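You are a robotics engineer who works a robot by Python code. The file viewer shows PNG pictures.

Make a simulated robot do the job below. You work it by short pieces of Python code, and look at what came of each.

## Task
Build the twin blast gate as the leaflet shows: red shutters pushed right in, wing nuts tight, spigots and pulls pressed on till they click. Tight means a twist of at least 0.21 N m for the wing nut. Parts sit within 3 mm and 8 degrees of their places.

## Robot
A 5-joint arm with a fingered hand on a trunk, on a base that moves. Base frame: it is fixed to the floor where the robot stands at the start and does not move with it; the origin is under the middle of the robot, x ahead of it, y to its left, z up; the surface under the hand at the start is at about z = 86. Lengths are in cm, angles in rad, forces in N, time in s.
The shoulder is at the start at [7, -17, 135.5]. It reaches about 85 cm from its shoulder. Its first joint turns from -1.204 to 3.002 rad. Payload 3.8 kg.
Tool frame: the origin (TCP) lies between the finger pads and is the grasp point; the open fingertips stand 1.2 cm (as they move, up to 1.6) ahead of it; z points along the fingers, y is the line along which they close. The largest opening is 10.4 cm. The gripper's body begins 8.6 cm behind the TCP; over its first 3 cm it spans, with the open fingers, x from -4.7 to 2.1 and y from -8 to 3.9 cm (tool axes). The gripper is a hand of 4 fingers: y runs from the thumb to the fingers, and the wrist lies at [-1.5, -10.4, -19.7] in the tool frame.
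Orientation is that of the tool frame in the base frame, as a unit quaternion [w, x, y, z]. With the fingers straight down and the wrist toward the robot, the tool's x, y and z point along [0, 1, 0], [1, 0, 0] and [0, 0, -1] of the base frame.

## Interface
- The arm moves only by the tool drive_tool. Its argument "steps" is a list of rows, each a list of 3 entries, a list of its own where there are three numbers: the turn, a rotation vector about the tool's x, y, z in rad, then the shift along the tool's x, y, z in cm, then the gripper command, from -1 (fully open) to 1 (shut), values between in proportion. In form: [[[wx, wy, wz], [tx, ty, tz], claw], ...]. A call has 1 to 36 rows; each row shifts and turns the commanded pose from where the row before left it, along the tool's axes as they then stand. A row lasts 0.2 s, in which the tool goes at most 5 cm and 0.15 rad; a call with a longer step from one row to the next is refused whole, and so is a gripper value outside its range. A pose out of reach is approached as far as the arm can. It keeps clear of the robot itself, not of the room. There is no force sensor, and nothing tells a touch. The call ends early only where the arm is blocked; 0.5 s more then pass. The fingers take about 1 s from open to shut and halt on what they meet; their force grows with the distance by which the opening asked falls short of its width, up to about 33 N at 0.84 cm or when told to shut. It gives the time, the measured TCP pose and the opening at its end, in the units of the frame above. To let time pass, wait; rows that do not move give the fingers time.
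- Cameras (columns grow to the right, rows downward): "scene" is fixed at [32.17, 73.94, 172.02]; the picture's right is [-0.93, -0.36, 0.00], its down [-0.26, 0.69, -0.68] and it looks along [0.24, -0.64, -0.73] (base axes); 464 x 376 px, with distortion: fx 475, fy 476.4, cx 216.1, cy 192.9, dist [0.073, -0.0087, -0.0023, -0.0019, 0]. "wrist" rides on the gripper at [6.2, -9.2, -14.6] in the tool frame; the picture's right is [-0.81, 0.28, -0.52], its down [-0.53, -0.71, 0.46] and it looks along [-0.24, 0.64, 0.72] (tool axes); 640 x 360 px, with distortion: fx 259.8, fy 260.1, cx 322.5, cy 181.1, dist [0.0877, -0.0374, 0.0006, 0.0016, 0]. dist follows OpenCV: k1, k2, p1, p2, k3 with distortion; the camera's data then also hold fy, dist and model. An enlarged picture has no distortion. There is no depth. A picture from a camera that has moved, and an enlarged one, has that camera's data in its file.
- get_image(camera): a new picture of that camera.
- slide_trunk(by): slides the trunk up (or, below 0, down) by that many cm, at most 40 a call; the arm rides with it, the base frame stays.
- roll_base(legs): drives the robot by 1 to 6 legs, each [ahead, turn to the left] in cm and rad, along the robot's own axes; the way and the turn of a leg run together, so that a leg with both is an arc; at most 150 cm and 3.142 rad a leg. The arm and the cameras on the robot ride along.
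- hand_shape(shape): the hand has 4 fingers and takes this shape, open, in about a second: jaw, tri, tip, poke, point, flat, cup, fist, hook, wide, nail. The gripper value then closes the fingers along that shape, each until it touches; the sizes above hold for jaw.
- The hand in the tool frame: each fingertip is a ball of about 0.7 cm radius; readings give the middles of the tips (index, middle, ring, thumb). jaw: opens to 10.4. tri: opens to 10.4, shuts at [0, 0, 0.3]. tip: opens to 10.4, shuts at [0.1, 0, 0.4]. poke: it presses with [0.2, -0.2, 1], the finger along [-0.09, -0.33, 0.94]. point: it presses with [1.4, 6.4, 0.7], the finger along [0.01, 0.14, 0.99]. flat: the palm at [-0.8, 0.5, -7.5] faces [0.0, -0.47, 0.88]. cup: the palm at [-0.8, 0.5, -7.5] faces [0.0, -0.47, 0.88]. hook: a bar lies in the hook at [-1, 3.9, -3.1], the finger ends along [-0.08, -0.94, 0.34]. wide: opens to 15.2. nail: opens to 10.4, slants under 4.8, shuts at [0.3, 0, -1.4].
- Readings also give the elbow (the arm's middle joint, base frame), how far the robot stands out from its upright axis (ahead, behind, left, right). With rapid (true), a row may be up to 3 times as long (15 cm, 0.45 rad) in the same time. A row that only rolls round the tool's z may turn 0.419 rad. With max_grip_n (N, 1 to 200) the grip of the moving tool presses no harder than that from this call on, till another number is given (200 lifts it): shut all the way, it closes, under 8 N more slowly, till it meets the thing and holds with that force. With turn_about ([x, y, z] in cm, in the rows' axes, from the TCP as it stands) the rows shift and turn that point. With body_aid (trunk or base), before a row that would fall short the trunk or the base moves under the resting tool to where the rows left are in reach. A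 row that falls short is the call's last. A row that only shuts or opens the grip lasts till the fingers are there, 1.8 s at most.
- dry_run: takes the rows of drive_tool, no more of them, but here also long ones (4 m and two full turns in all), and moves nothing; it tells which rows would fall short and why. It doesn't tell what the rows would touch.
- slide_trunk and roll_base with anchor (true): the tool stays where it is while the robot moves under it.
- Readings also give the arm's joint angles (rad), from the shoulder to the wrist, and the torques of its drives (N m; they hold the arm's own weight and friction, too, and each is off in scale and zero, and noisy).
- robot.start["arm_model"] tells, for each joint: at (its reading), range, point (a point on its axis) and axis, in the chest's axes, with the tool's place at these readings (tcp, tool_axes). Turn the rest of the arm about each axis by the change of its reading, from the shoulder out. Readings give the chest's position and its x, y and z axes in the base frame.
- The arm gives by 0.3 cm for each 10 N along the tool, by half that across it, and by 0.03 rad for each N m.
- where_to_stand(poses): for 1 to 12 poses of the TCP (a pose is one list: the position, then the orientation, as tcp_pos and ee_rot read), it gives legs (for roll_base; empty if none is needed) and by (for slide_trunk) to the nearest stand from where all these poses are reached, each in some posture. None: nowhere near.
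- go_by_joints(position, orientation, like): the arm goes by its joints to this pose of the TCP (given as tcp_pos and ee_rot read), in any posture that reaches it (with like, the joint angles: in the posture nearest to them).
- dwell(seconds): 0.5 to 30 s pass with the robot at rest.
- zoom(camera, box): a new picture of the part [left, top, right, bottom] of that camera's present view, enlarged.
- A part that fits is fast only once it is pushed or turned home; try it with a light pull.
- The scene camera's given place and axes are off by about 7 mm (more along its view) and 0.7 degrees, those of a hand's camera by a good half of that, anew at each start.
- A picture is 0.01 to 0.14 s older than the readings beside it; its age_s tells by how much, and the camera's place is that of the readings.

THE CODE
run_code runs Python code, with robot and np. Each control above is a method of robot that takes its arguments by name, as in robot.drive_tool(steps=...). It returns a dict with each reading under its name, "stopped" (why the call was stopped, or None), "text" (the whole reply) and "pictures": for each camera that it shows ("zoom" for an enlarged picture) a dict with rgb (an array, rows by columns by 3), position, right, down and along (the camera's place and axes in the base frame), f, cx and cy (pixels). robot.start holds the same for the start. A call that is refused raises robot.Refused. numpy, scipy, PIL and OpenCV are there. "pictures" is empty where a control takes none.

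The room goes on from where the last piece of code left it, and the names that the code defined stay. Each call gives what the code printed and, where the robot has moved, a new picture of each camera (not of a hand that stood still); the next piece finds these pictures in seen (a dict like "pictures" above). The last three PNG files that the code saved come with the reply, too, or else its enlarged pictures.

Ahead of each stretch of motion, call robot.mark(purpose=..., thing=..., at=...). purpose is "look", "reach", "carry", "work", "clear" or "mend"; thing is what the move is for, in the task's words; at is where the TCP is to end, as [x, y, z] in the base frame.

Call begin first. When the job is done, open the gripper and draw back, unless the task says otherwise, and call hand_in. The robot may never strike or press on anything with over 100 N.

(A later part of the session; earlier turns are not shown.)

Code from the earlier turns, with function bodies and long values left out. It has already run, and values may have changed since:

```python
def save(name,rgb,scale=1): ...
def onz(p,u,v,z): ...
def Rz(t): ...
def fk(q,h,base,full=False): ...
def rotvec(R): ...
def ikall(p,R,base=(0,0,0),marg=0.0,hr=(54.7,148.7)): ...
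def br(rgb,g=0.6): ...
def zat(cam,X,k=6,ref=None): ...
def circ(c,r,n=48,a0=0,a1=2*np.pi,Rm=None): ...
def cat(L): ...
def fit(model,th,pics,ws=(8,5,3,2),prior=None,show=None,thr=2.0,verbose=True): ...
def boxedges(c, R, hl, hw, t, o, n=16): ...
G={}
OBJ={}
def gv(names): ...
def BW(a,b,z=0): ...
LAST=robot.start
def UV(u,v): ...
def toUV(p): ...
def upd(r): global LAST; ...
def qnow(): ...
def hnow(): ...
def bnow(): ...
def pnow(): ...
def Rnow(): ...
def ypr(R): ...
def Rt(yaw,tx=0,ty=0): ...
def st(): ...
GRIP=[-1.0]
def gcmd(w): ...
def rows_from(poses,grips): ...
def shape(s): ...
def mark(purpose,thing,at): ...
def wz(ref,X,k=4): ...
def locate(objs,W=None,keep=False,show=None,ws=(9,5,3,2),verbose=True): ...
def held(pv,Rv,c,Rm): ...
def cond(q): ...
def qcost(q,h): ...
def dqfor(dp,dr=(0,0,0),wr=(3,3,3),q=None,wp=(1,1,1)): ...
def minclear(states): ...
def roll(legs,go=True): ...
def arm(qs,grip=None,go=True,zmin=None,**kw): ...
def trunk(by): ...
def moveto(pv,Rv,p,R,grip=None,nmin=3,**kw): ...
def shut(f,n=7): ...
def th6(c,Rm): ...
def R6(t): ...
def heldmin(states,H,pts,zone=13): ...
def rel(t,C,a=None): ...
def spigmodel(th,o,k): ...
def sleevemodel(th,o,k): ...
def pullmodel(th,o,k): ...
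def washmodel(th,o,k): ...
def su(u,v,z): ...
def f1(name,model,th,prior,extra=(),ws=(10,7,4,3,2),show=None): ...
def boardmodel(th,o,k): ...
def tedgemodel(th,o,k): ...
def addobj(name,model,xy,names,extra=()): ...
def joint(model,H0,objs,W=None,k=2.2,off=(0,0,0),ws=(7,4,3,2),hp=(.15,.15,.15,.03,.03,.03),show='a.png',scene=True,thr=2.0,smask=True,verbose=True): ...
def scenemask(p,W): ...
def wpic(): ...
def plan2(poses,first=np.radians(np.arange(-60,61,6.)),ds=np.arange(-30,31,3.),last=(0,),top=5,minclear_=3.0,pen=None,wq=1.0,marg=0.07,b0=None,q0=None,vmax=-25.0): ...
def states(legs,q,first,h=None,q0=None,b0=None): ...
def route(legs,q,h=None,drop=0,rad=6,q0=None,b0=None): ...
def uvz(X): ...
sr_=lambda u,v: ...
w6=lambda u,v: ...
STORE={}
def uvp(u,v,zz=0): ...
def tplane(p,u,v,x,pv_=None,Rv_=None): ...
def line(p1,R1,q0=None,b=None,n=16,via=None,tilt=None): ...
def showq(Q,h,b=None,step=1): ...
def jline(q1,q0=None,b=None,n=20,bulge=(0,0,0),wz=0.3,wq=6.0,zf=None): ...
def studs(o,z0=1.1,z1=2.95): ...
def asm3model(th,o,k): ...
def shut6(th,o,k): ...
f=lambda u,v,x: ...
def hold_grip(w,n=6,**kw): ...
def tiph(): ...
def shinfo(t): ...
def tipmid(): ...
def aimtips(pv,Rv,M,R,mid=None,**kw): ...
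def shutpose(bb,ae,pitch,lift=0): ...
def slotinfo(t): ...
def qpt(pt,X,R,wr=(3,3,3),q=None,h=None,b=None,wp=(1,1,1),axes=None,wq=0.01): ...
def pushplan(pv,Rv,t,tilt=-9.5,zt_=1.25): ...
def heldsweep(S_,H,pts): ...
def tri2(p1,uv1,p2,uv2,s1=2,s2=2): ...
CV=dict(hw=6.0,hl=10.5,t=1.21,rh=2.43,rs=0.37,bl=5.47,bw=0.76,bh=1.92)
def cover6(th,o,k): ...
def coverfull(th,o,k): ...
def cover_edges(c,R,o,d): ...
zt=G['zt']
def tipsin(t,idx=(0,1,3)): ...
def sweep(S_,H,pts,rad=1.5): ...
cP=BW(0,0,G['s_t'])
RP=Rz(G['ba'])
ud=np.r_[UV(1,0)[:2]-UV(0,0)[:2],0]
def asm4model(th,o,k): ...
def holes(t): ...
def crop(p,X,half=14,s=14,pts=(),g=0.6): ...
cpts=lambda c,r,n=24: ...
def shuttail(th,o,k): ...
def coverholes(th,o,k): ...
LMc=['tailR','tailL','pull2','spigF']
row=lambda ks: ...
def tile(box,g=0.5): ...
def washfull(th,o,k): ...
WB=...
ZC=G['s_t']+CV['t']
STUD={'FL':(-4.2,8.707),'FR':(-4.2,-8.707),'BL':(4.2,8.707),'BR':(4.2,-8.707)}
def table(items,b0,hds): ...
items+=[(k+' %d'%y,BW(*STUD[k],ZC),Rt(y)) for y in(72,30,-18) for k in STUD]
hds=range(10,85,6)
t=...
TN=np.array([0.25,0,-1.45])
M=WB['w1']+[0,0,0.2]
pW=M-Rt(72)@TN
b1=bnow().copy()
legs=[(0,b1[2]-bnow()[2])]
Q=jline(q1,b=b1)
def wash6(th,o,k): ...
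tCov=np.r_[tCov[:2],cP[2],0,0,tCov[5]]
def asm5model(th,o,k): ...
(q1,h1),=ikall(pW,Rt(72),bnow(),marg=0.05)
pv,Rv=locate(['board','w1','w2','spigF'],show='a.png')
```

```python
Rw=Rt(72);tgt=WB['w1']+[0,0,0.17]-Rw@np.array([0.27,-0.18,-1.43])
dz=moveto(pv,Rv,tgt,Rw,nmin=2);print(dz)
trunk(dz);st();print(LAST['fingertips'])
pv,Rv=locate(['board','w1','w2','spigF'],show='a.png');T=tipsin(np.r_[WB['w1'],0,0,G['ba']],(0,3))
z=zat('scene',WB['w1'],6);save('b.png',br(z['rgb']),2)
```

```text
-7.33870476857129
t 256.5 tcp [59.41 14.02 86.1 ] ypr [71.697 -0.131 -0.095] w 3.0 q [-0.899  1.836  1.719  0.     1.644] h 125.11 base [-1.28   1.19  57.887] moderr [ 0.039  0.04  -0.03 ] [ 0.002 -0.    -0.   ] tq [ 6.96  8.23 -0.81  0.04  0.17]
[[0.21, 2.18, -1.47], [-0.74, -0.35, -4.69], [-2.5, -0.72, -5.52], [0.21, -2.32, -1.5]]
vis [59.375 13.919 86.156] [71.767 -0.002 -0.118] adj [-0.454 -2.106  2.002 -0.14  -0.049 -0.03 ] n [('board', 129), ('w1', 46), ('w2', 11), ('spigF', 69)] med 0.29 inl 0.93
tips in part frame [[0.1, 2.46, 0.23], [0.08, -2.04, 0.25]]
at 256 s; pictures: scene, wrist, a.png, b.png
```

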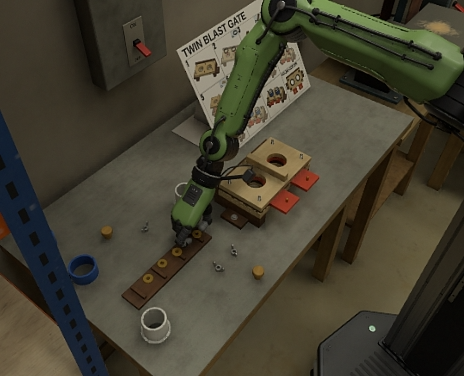

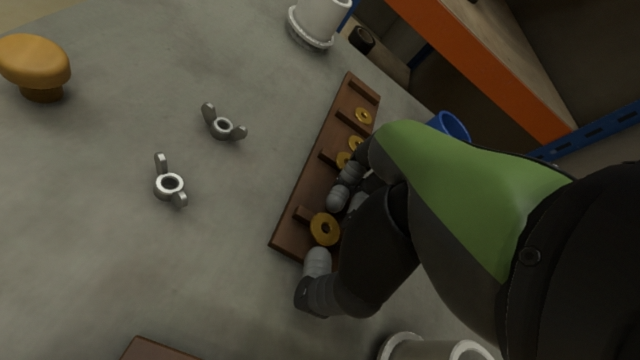

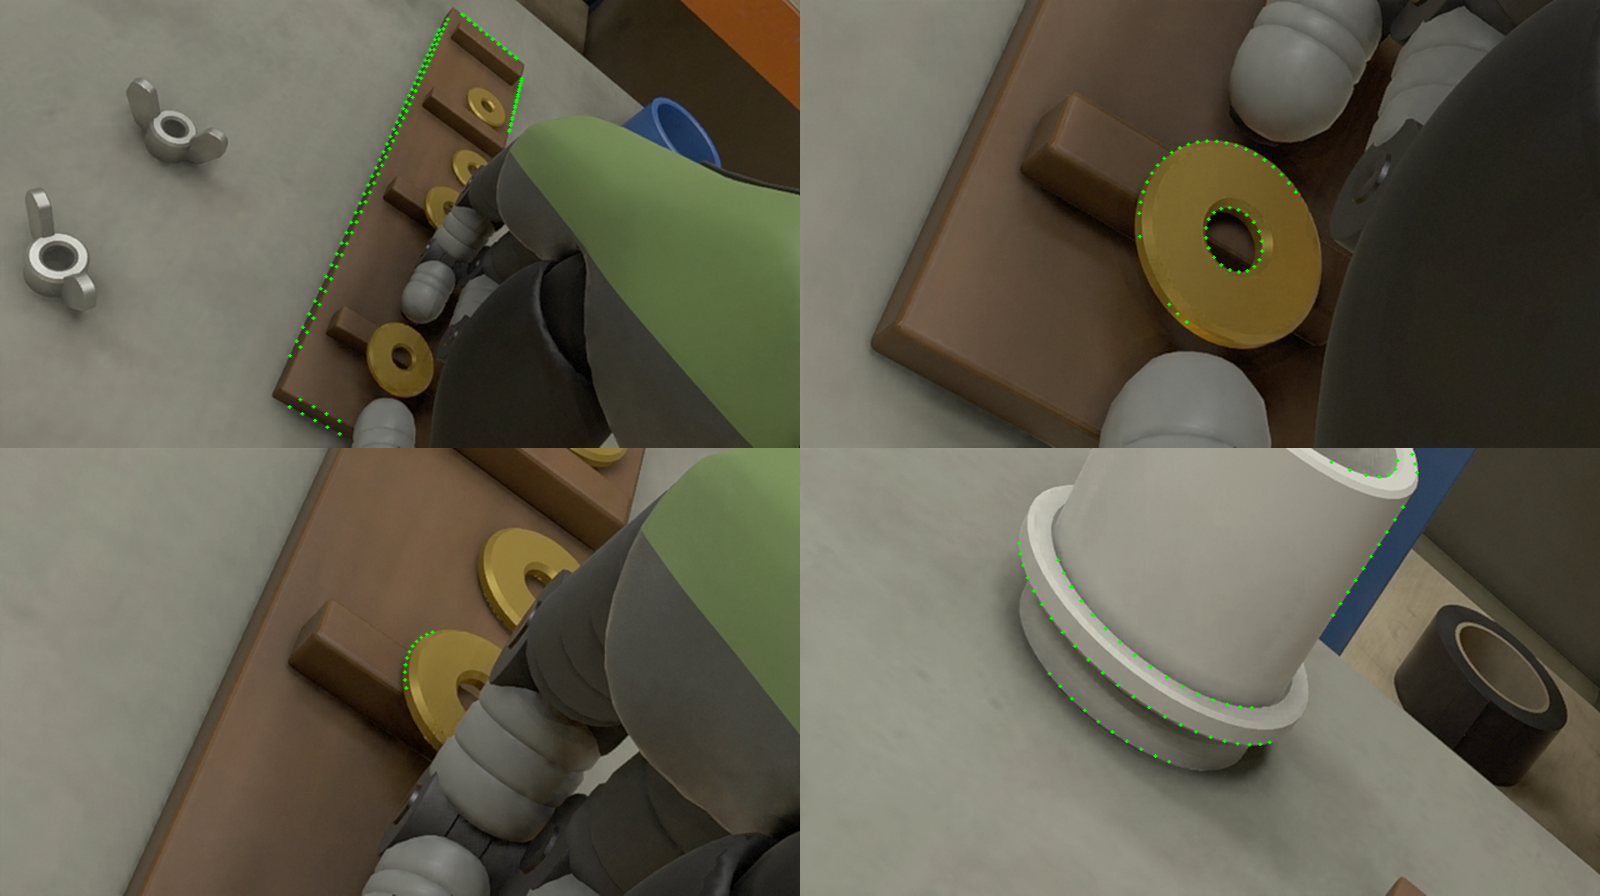

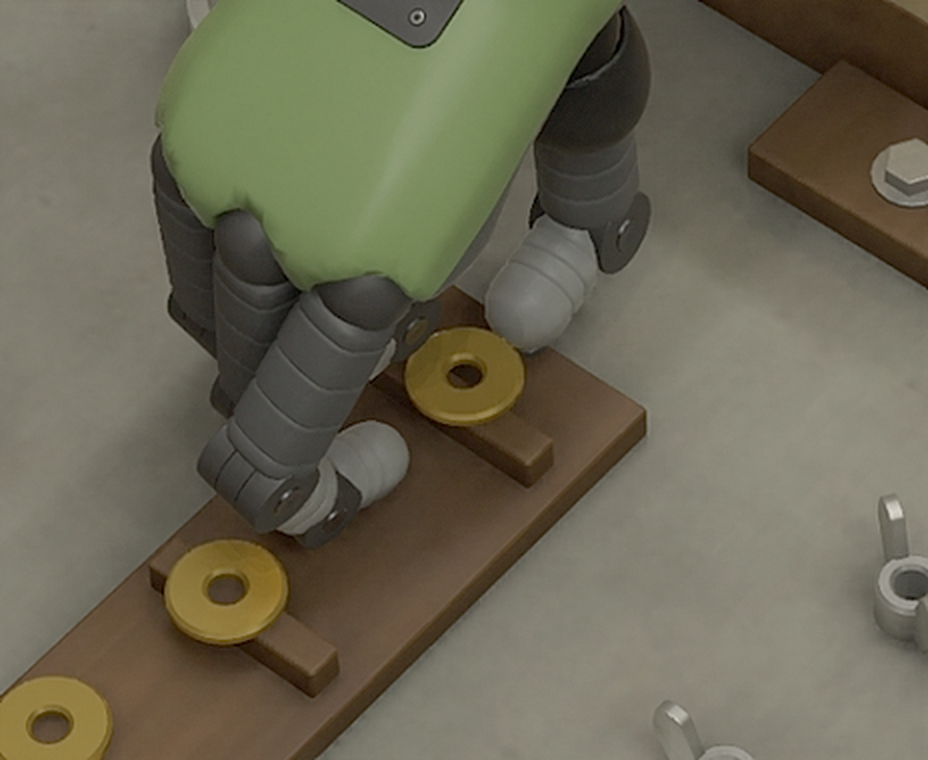

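```python
shut(5,6);st();print(LAST['fingertips'])
def washinfo(t,C=None):
    R=R6(t);ft=np.array(LAST['fingertips']);T=((ft[[0,3]]@Rv.T+pv)-t[:3])@R@Rz(np.radians(ypr(Rv)[0]-90)-t[5])
    print('tilt',np.degrees(Rz(G['ba']).T[:2,:2]@t[3:5]).round(1),'tips rel',T.round(2).tolist(),'' if C is None else ('off',(Rz(G['ba']).T@(t[:3]-C)).round(3)))
H=held(pv,Rv,WB['w1']+ud*0.15,np.eye(3))
pv,Rv,t,H=joint(wash6,H,['board','spigF','pull2'],k=6,hp=(0.3,0.3,0.2,0.1,0.1,0.001),ws=(16,10,6,4,3),show='a.png');washinfo(t,WB['w1'])
```

```text
t 258.6 tcp [59.41 13.99 86.09] ypr [71.697 -0.131 -0.095] w 0.57 q [-0.901  1.836  1.719  0.     1.644] h 125.12 base [-1.28   1.17  57.887] moderr [0.081 0.096 0.022] [ 0.003 -0.001 -0.   ] tq [ 7.53  8.56 -0.63  0.02  0.21]
[[0.32, 0.82, -1.38], [-0.78, -0.28, -5.63], [-2.51, -0.55, -6.41], [0.25, -1.15, -1.59]]
hand [59.388 13.891 86.16 ] [71.797  0.06  -0.101] adj [-1.275 -1.742  2.676 -0.114 -0.045 -0.013] | hold [ 0.521  0.269 -1.355] moved [ 0.221  0.402 -0.109] [ 3.002 -6.371  0.   ]
  fit [('board', 126, 0.33), ('spigF', 69, 0.47), ('pull2', 54, 0.38)] [(10, 0.53), (34, 1.8)]
tilt [-3.1 -6.3] tips rel [[0.2, 0.55, 0.03], [0.29, -1.43, 0.13]] ('off', array([-0.198,  0.531,  0.113]))
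at 259 s; pictures: scene, wrist, a.png
```

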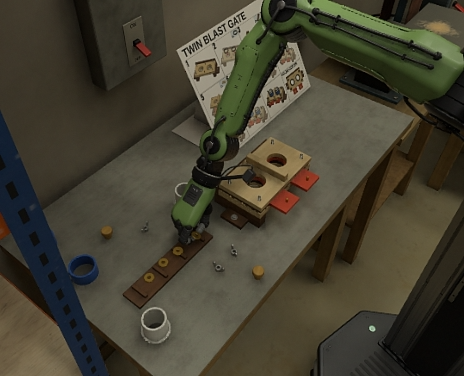

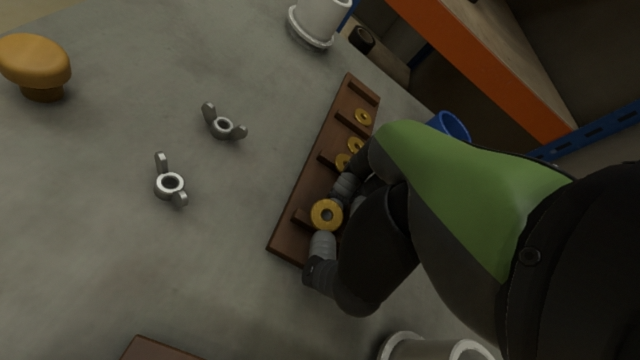

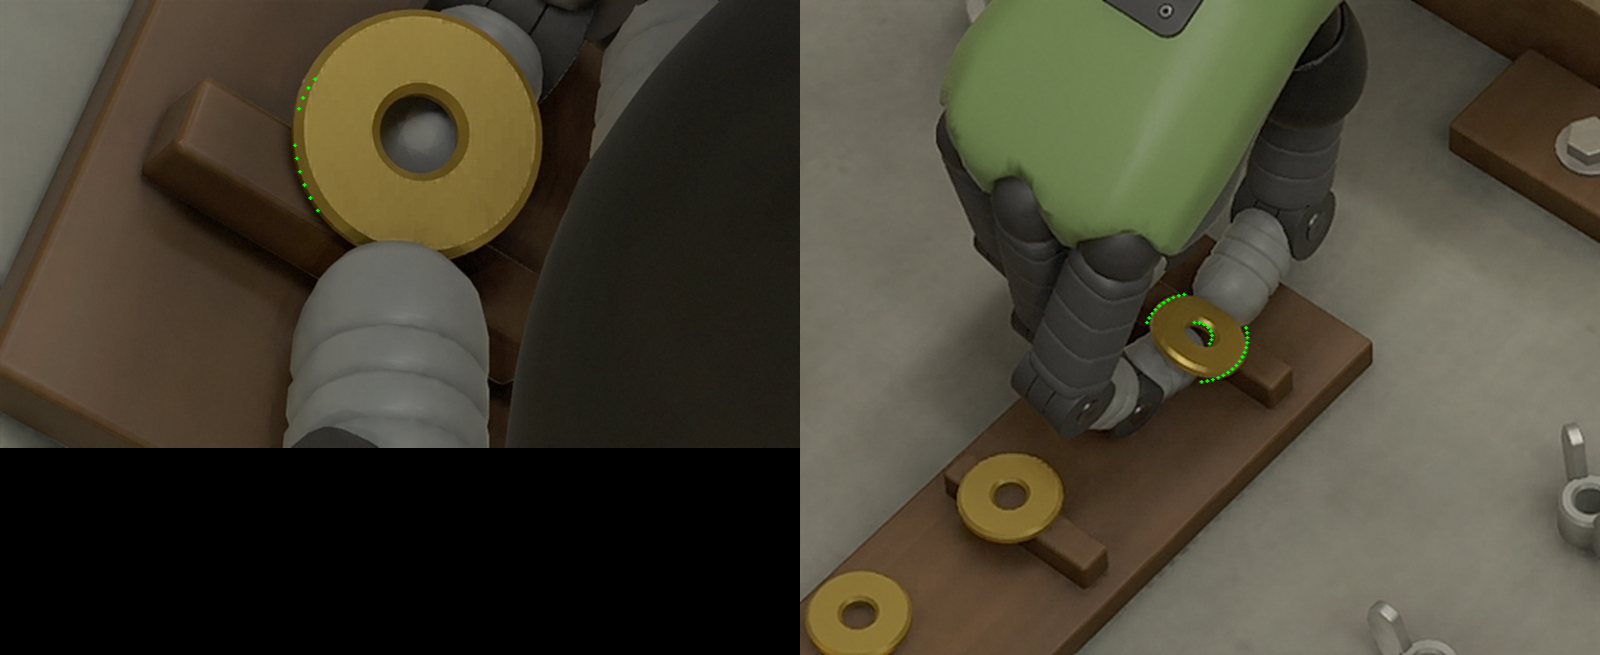

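```python
mark('mend','washer',pnow())
GRIP[0]=gcmd(3.1);upd(robot.drive_tool(steps=[[[0,0,0],[0,0,0],gcmd(w)] for w in(1.1,1.6,2.1,2.6,3.1,3.1)]));st();print(LAST['fingertips'])
W=wpic();z1=wz(W,WB['w1'],5);save('a.png',br(z1['rgb']),2)
z=zat('scene',WB['w1']+ud*3,6);save('b.png',br(z['rgb']),2)
```

```text
t 261.1 tcp [59.4  13.97 86.11] ypr [71.697 -0.018 -0.113] w 3.35 q [-0.899  1.834  1.719  0.     1.642] h 125.12 base [-1.3    1.15  57.887] moderr [0.059 0.075 0.006] [-0.001  0.    -0.   ] tq [ 7.5   8.23 -0.69  0.    0.23]
[[0.18, 2.49, -1.43], [-0.84, -0.36, -4.76], [-2.47, -0.75, -5.57], [0.23, -2.37, -1.51]]
at 261 s; pictures: scene, wrist, a.png, b.png
```

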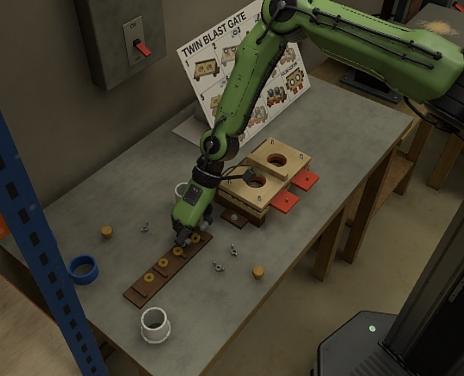

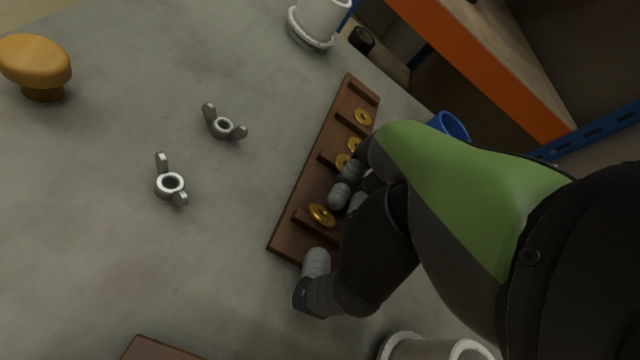

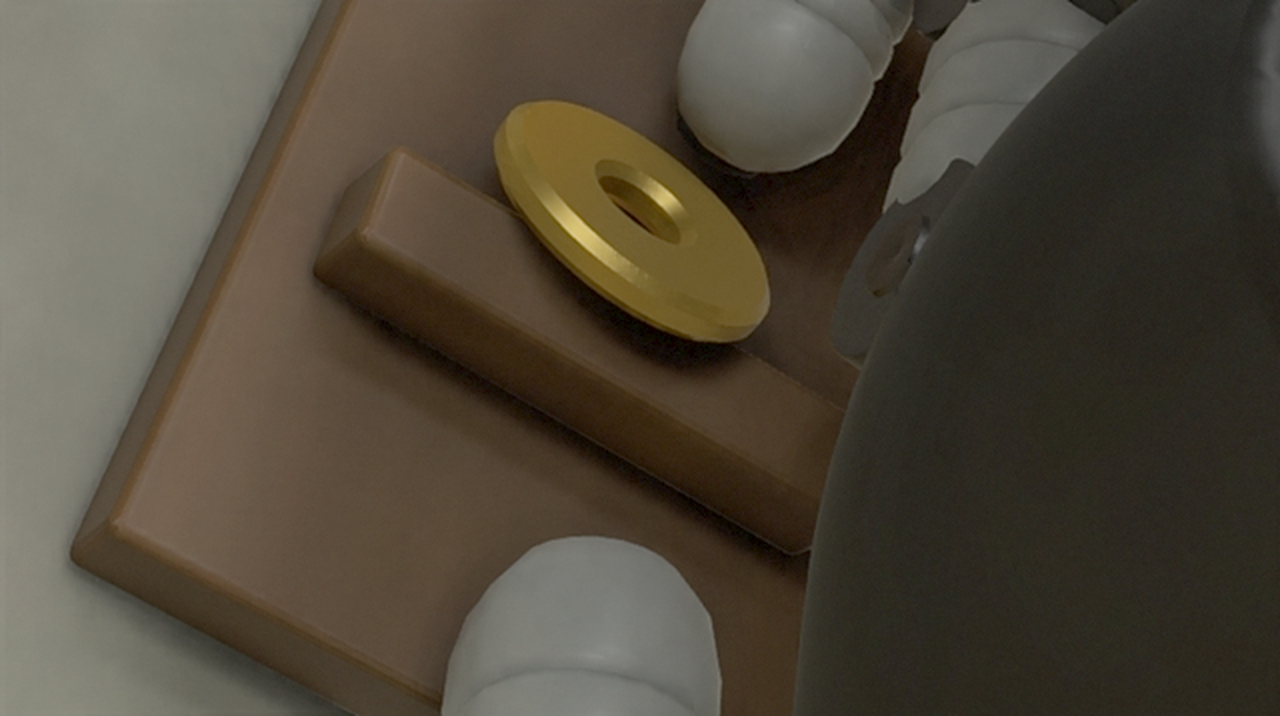

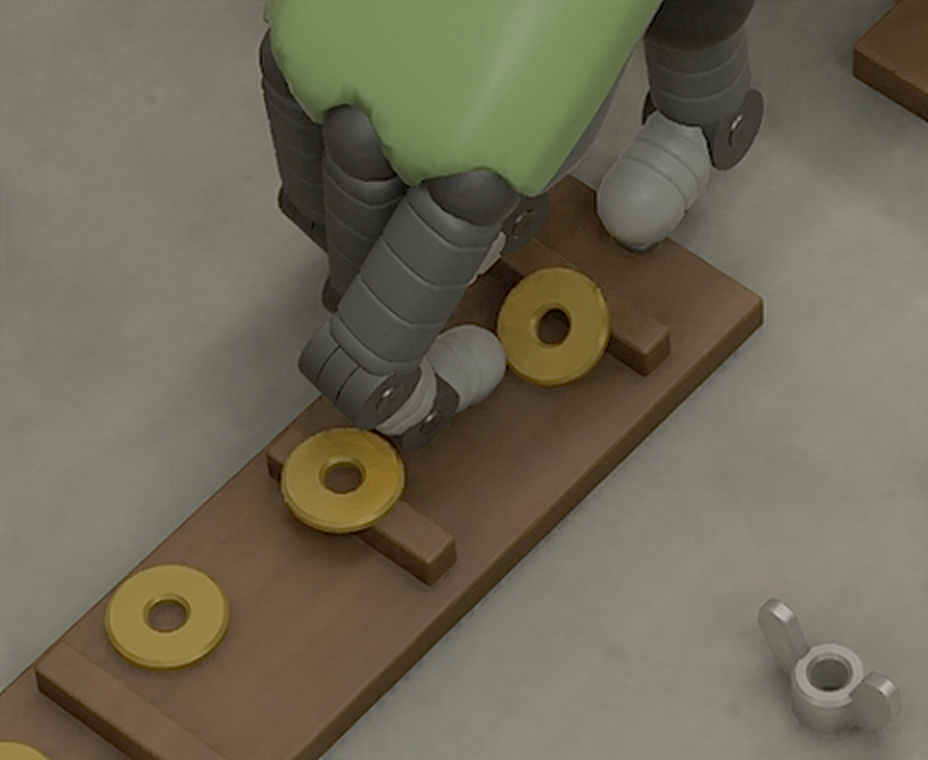

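```python
pv,Rv=locate(['spigF','pull2'],show=None);W=locate.W
ZB=zat('scene',np.r_[61.7,21,zt+1],5)
def refit(name,pics,prior,ws=(12,8,5,3,2),show=None):
    m,nms=OBJ[name];out=fit(m,gv(nms),pics,ws=ws,prior=prior,show=show);return out[0] if isinstance(out,tuple) else out
print(OBJ['board'][1]);nb=OBJ['board'][1]
tb=refit('board',[ZB,zat('scene',np.r_[63.5,28,zt+1],5)],[0.5 if n in('boardx','boardy') else 0.05 if n=='boarda' else 1e-4 for n in nb],show='a.png')
old=np.r_[G['boardx'],G['boardy'],G['boarda']]
for n,v in zip(nb,tb):
    if n in('boardx','boardy','boarda'): G[n]=v
print(toUV(np.r_[G['boardx'],G['boardy']])-toUV(old),np.degrees(G['boarda']-old[2]))
def washfit(c,pics,pr=(.4,.4,.001,.001,.001,.001),ws=(12,8,5,3,2),t0=None,show=None):
    out=fit(wash6,np.r_[c,0,0,0] if t0 is None else t0,pics,ws=ws,prior=list(pr),show=show,verbose=False);return out[0] if isinstance(out,tuple) else out
for k in('w2','w3','w4'):
    c0=np.r_[Rz(G['boarda']-old[2])[:2,:2]@(WB[k][:2]-old[:2])+[G['boardx'],G['boardy']],WB[k][2]]
    WB[k]=washfit(c0,[zat('scene',c0,6)])[:3];print(k,toUV(WB[k]).round(2),(WB[k]-c0).round(2))
X=tri2(z,(553,323),z1,(645,197));print('w1 top centre',toUV(X),X[2]-zt-0.742)
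ft=np.array(LAST['fingertips']);print([np.r_[toUV(x),x[2]-zt-0.742].round(2) for x in ft[[0,3]]@Rv.T+pv])
```

```text
vis [59.361 13.892 86.165] [71.773 -0.072 -0.163] adj [ 0.612 -0.286  1.389 -0.072  0.01  -0.036] n [('spigF', 71), ('pull2', 55)] med 0.37 inl 0.97
['boardx', 'boardy', 'zt', 'boarda', 'bd_hl', 'bd_hw', 'bd_t']
fit [61.611 22.438 85.881  1.255 11.48   2.481  0.742] n 288 med 0.1 inl 0.99
[-0.289 -0.02 ] -0.09714712586560197
w2 [39.22 20.3 ] [ 0.03 -0.   -0.  ]
w3 [43.03 21.11] [-0.01  0.01 -0.  ]
w4 [47.64 20.86] [ 0.06  0.04 -0.  ]
w1 top centre [34.117 19.689] 0.8918124920983717
[array([35.84, 20.28,  0.98]), array([30.98, 20.21,  1.05])]
at 261 s; pictures: a.png
```

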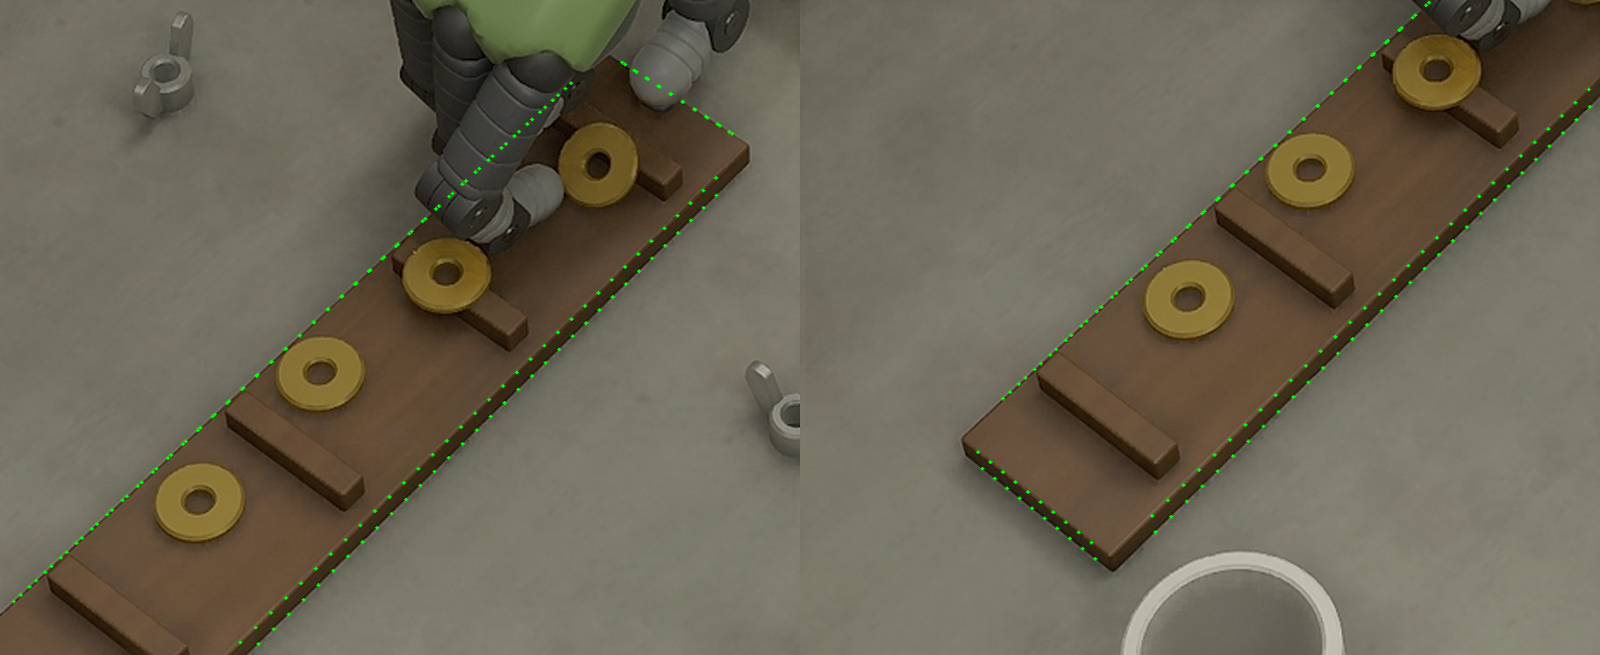

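```python
def runq(Q,grips=None,go=True,**kw):
    """one row per joint vector"""
    h,b=hnow(),bnow();poses=[fk(q,h,b) for q in np.vstack([qnow(),Q])];rows=[]
    grips=[GRIP[0]]*len(Q) if grips is None else list(grips)
    for (p0,R0),(p1_,R1),g in zip(poses[:-1],poses[1:],grips):
        rows.append([rotvec(R0.T@R1).tolist(),(R0.T@(p1_-p0)).tolist(),float(g)])
    m,who=minclear([(q,h,b) for q in Q]);assert m>1.5,(m,who)
    if not go: return rows
    GRIP[0]=grips[-1];return upd(robot.drive_tool(steps=rows,**kw))
def tippath(pv,Rv,pts,pt,R=None,wr=(5,5,5)):
    p0,R0=fk(qnow(),hnow(),bnow());off=pv-p0;Rtg=R0 if R is None else R@Rv.T@R0;q=qnow();Q=[]
    for X in pts:
        q,e,y=qpt(np.array(pt),np.array(X)-off,Rtg,wr=wr,q=q,wp=(10,10,10));Q.append(q)
    print('end ypr',y.round(1),'err',e.round(2));return np.array(Q)
BZ=zt+0.742
ub=lambda u,v,z:np.r_[UV(u,v)[:2],BZ+z]
# test the row convention against my old helper
qq=qnow()+[0.01,0.02,0,0.02,0.03];print(runq([qq],go=False),rows_from([fk(qnow(),hnow(),bnow()),fk(qq,hnow(),bnow())],[0.5]))
Q=tippath(pv,Rv,[ub(33.4,20.0,1.8),ub(33.5,19.7,1.82),ub(34.1,19.7,1.82),ub(34.8,19.7,1.82),ub(35.2,19.7,1.82),ub(35.5,19.7,1.82),ub(35.5,19.7,1.82),ub(34.9,19.7,1.85),ub(34.8,19.7,1.9)],[0.25,-0.05,-1.45])
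gs=[gcmd(w) for w in(3.1,2.8,2.0,1.65,1.65,1.65,1.65,3.0,3.0)]
```

```text
[[[-0.0048416954425111, 0.0194585203957189, -0.0037287577895045738], [0.4299628041829908, 0.7928023199685961, -0.7435079945242078], 0.40384615384615385]] [[[-0.0048416954425111, 0.0194585203957189, -0.0037287577895045738], [0.4299628041829908, 0.7928023199685961, -0.7435079945242078], 0.5]]
end ypr [71.2  1.2 -0.8] err [ 0.  0. -0.]
at 261 s; pictures: none, as the robot has not moved
```

```python
mark('mend','washer',ub(34.8,19.7,0.4))
runq(Q,gs);st();print(LAST['fingertips'])
W=wpic();z1=wz(W,ub(35,19.7,0.3),5);save('a.png',br(z1['rgb']),2)
z=zat('scene',ub(36,19.7,0.3),6);save('b.png',br(z['rgb']),2)
```

```text
t 263.4 tcp [59.45 15.42 87.04] ypr [70.992  1.281 -0.679] w 3.28 q [-0.913  1.916  1.738 -0.038  1.724] h 125.24 base [-1.34   1.2   57.894] moderr [ 0.199 -0.045 -0.044] [0.    0.003 0.   ] tq [ 8.07  8.86 -1.   -0.03  0.3 ]
[[0.18, 2.33, -1.41], [-0.91, -0.37, -4.73], [-2.5, -0.73, -5.54], [0.23, -2.37, -1.51]]
at 263 s; pictures: scene, wrist, a.png, b.png
```

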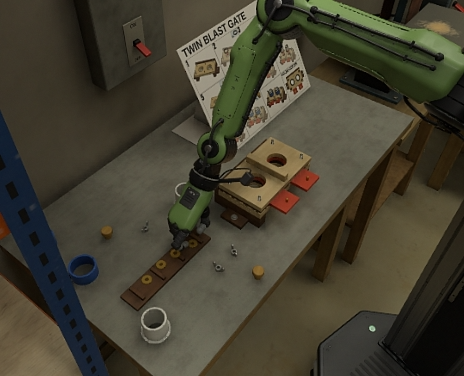

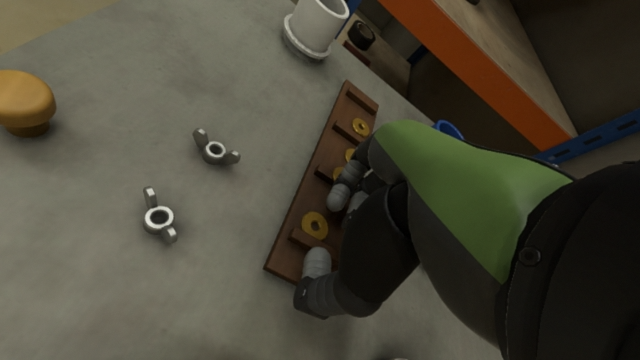

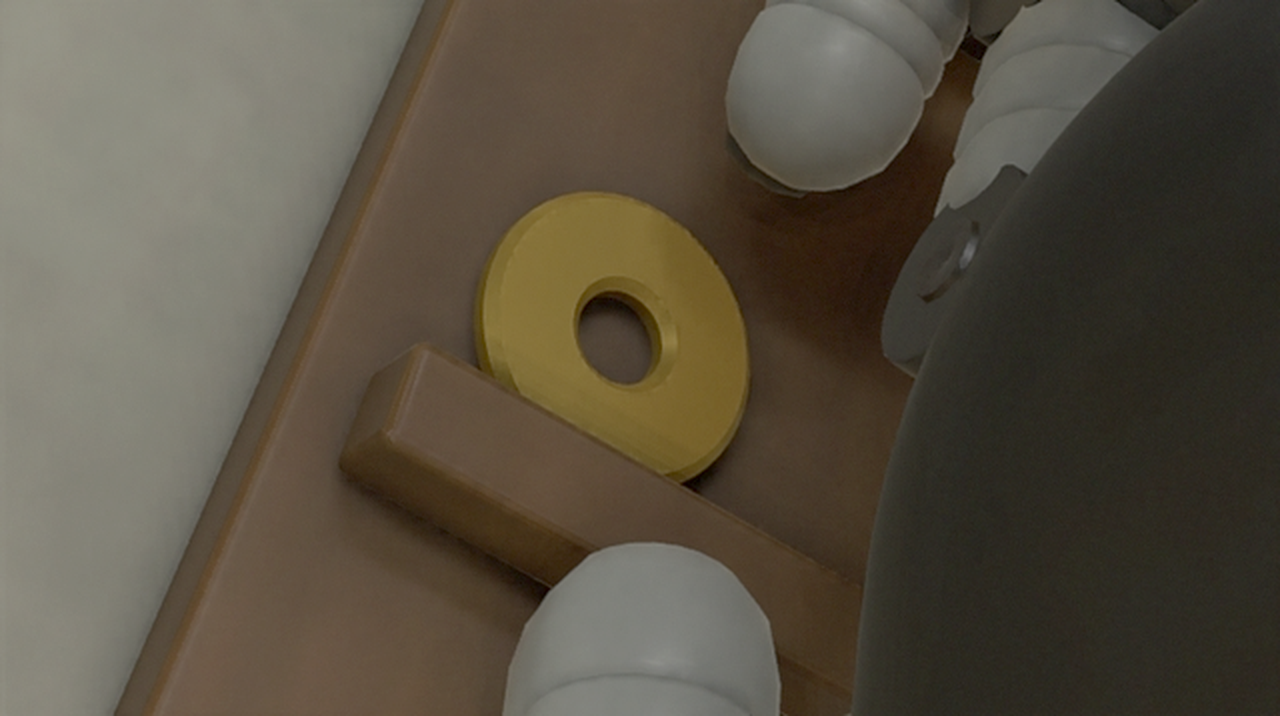

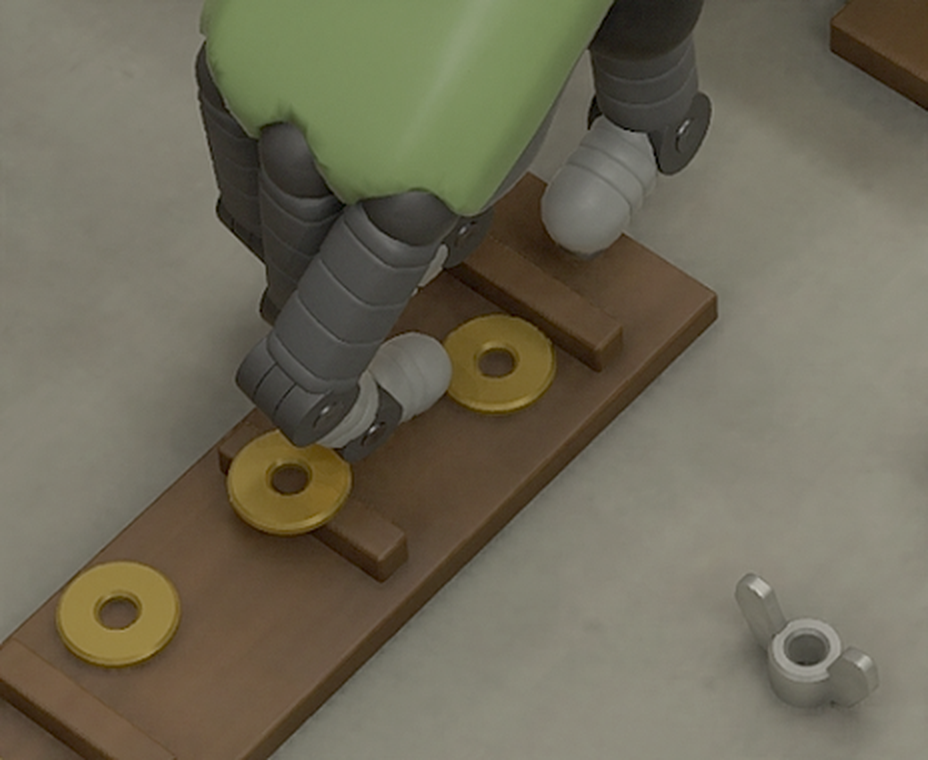

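```python
def reboard(keys,guess={},ws=(16,12,8,5,3,2)):
    ZB=zat('scene',np.r_[61.7,21,zt+1],5);old=np.r_[G['boardx'],G['boardy'],G['boarda']]
    tb=refit('board',[ZB,zat('scene',np.r_[63.5,28,zt+1],5)],[0.8 if n in('boardx','boardy') else 0.05 if n=='boarda' else 1e-4 for n in nb],ws=ws,show='c.png')
    for n,v in zip(nb,tb):
        if n in('boardx','boardy','boarda'): G[n]=v
    print('board moved',(toUV(np.r_[G['boardx'],G['boardy']])-toUV(old)).round(2),np.degrees(G['boarda']-old[2]).round(2))
    for k in keys:
        c0=guess.get(k,np.r_[Rz(G['boarda']-old[2])[:2,:2]@(WB[k][:2]-old[:2])+[G['boardx'],G['boardy']],WB[k][2]])
        WB[k]=washfit(c0,[zat('scene',c0,6)])[:3];print(k,toUV(WB[k]).round(2),(WB[k]-c0).round(2))
g1=onz(z,494/2,360/2,BZ+0.28);g1=np.r_[np.array(g1)[:2],BZ]
reboard(['w1','w2','w3','w4'],{'w1':g1})
pv,Rv=locate(['spigF','pull2','board'],show='a.png')
ft=np.array(LAST['fingertips']);print([np.r_[toUV(x),x[2]-BZ].round(2) for x in ft[[0,3]]@Rv.T+pv])
```

```text
fit [61.847 23.043 85.881  1.255 11.48   2.481  0.742] n 281 med 0.1 inl 0.99
board moved [0.65 0.04] -0.0
w1 [35.29 19.55] [-0.02  0.01 -0.  ]
w2 [40.02 20.32] [ 0.03  0.14 -0.  ]
w3 [43.67 21.16] [ 0.01 -0.01 -0.  ]
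w4 [48.25 20.86] [-0.04 -0.03 -0.  ]
vis [59.321 15.41  87.047] [71.029  1.3   -0.809] adj [-0.389 -0.726  2.261  0.02   0.072  0.139] n [('spigF', 81), ('pull2', 43), ('board', 124)] med 0.23 inl 0.98
[array([37.14, 19.79,  1.78]), array([32.45, 19.66,  1.98])]
at 263 s; pictures: c.png, a.png
```

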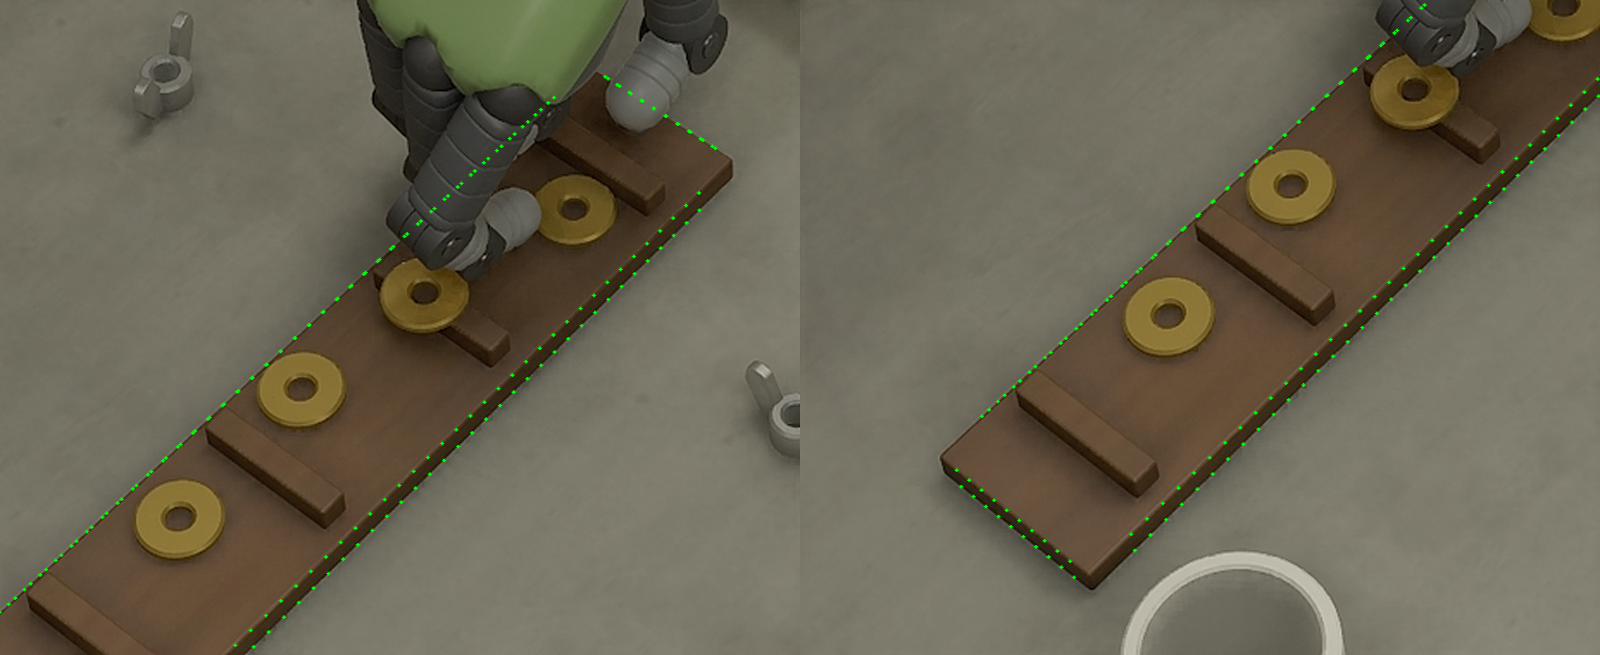

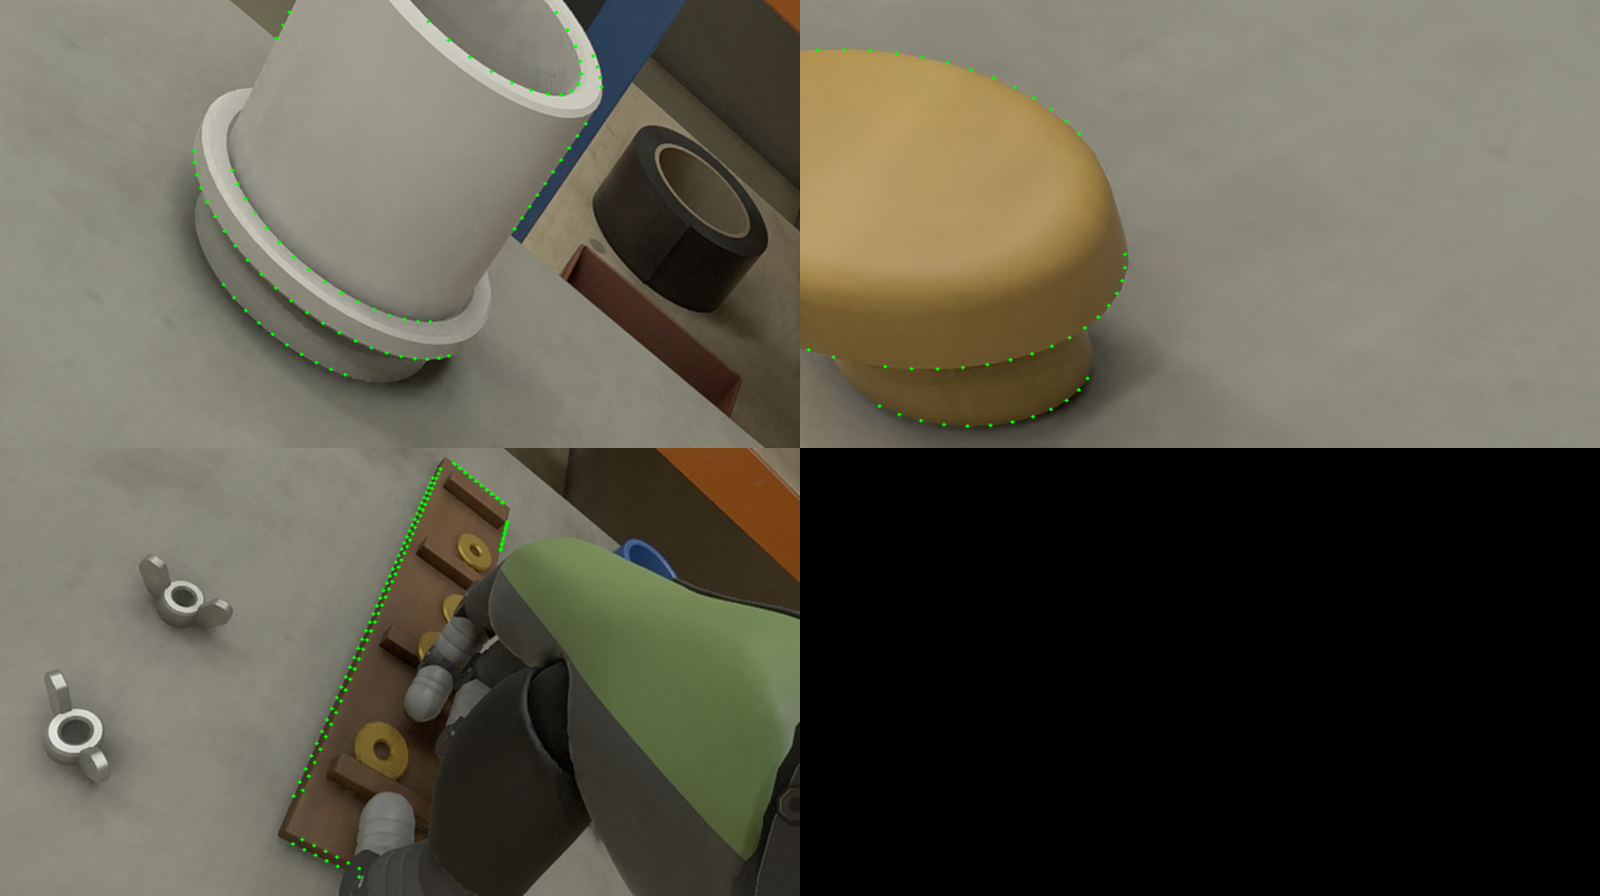

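```python
PIN=np.array([0.27,-0.08,-1.45])
def goal(pv,Rv,X,R,pt=PIN):
    """joints (z free) and the trunk move left, to put tool point pt at X"""
    p=np.array(X)-R@pt;q,ep,er=dqfor(np.r_[(p-pv)[:2],0],rotvec(R@Rv.T),wr=(30,30,30),wp=(1,1,0.003));return q,p[2]-(pv[2]-ep[2])
X=WB['w2']+[0,0,0.72]-ud*0.05
mark('reach','washer',X-Rt(72)@PIN)
q,dz=goal(pv,Rv,X,Rt(72));print(q,dz)
Q=jline(q,zf=lambda s:s**0.5,wz=1.0);showq(Q,hnow(),None,3)
arm(Q,grip=gcmd(3.0),vmax=2.0)
pv,Rv=locate(['board','w1','w2','w3','spigF'],show='a.png');T=tipsin(np.r_[WB['w2'],0,0,G['ba']],(0,3))
```

```text
[-0.859  2.063  1.667  0.071  1.871] -5.54309858426042
[35.4 19.9] z 2.0 [70. -1.  1.] [-0.88  1.89  1.73 -0.01  1.73] 18.4 leaflet
[36.3 20. ] z 3.1 [71. -1.  2.] [-0.86  1.9   1.71  0.03  1.75] 18.8 leaflet
[37.1 20.1] z 3.9 [71. -2.  2.] [-0.85  1.92  1.71  0.04  1.77] 19.4 leaflet
[37.8 20.2] z 4.5 [71. -2.  2.] [-0.85  1.95  1.7   0.05  1.8 ] 19.8 lever
[38.5 20.3] z 5.2 [71. -1.  2.] [-0.85  1.98  1.69  0.06  1.82] 20.0 lever
[39.2 20.4] z 5.7 [71. -1.  1.] [-0.85  2.01  1.68  0.06  1.84] 20.3 lever
[39.8 20.5] z 6.2 [72. -0.  0.] [-0.86  2.05  1.67  0.07  1.86] 19.6 upright
vis [61.548 20.185 92.158] [72.318 -0.149  0.294] adj [-0.169  0.876  1.456  0.027  0.033 -0.062] n [('board', 137), ('w1', 72), ('w2', 73), ('w3', 76), ('spigF', 126)] med 0.47 inl 0.94
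tips in part frame [[0.09, 2.31, 6.17], [0.06, -2.39, 6.26]]
at 265 s; pictures: scene, wrist, a.png
```

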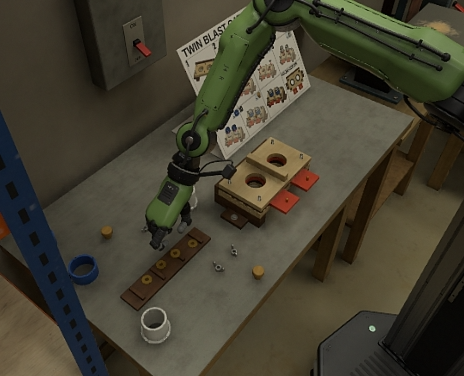

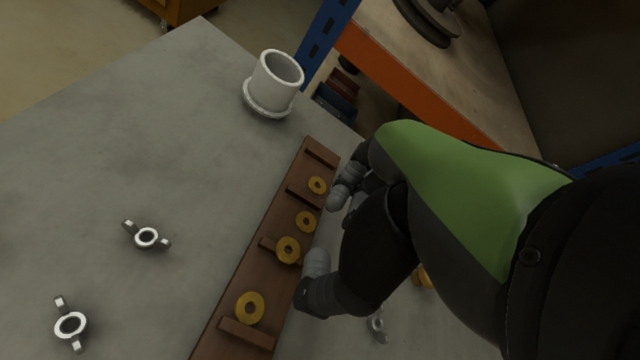

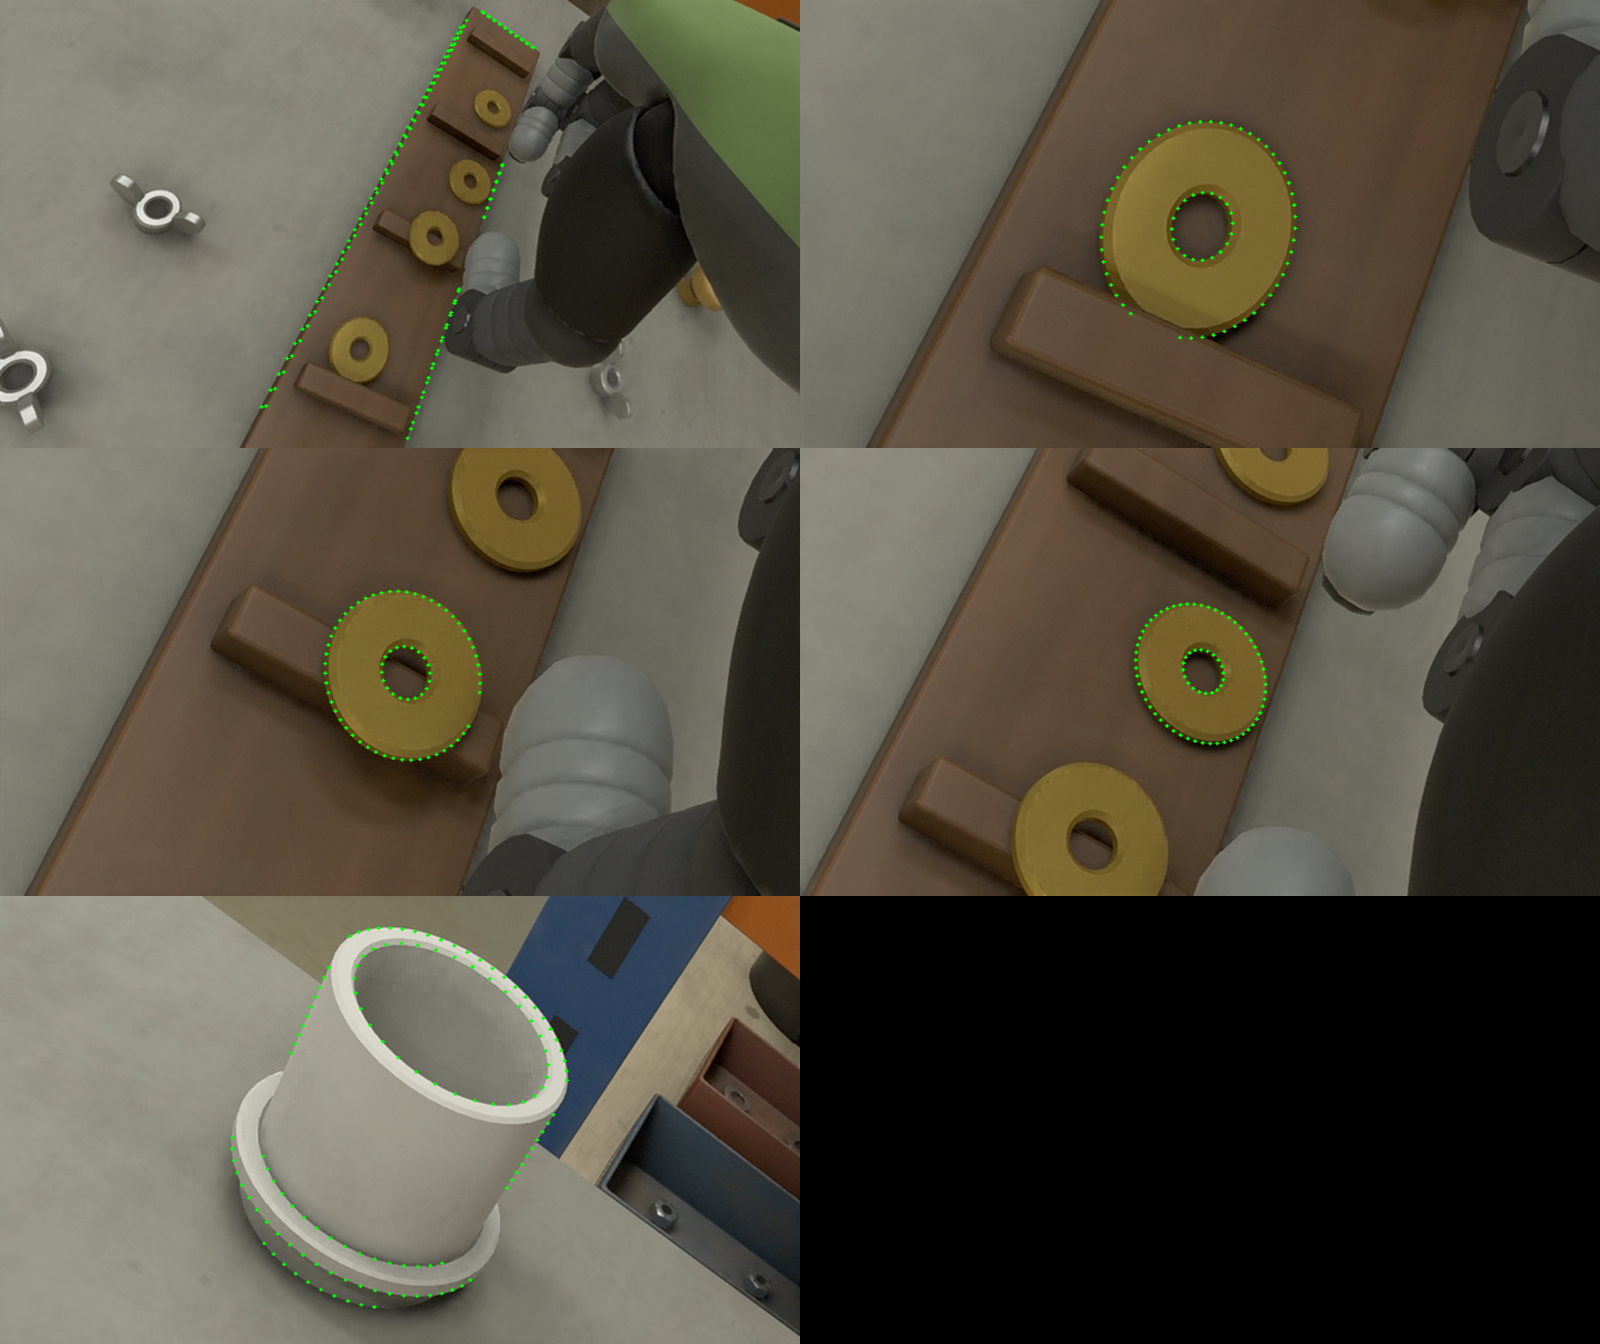

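```python
W=locate.W
STORE['nut3f']=wz(W,np.r_[51.6,19.9,zt+0.8],6);STORE['nut2f']=wz(W,np.r_[49.9,14.7,zt+0.8],6)
trunk(-(T[:,2].mean()-0.72));st()
pv,Rv=locate(['board','w1','w2','spigF'],show='a.png');T=tipsin(np.r_[WB['w2'],0,0,G['ba']],(0,3))
if 0.55<T[:,2].mean()<0.86 and abs(T[:,0].mean())<0.2:
    shut(5,5);st();print(LAST['fingertips'])
    W=wpic();z1=wz(W,WB['w2'],6);save('a.png',br(z1['rgb']),2)
    z=zat('scene',WB['w2'],6);save('b.png',br(z['rgb']),2)
```

```text
t 266.4 tcp [61.59 20.3  86.69] ypr [72.281 -0.096  0.131] w 3.18 q [-0.857  2.061  1.663  0.082  1.868] h 119.55 base [-1.3    1.2   57.887] moderr [0.08  0.025 0.045] [-0.    -0.002  0.   ] tq [ 9.99  8.14 -1.55 -0.23  0.2 ]
vis [61.574 20.256 86.705] [72.345 -0.126  0.189] adj [ 0.585 -1.014  1.89  -0.042  0.049  0.009] n [('board', 98), ('w1', 59), ('w2', 43), ('spigF', 110)] med 0.44 inl 0.90
tips in part frame [[0.09, 2.39, 0.72], [0.07, -2.31, 0.81]]
t 268.4 tcp [61.59 20.31 86.74] ypr [72.281 -0.191  0.262] w 1.42 q [-0.855  2.061  1.663  0.08   1.868] h 119.55 base [-1.29   1.17  57.887] moderr [-0.009  0.009  0.006] [0.    0.003 0.001] tq [ 9.3   7.79 -1.25  0.08  0.22]
[[0.39, 1.27, -1.37], [-0.92, -0.32, -5.67], [-2.5, -0.57, -6.31], [0.28, -1.58, -1.51]]
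at 268 s; pictures: scene, wrist, a.png, b.png
```

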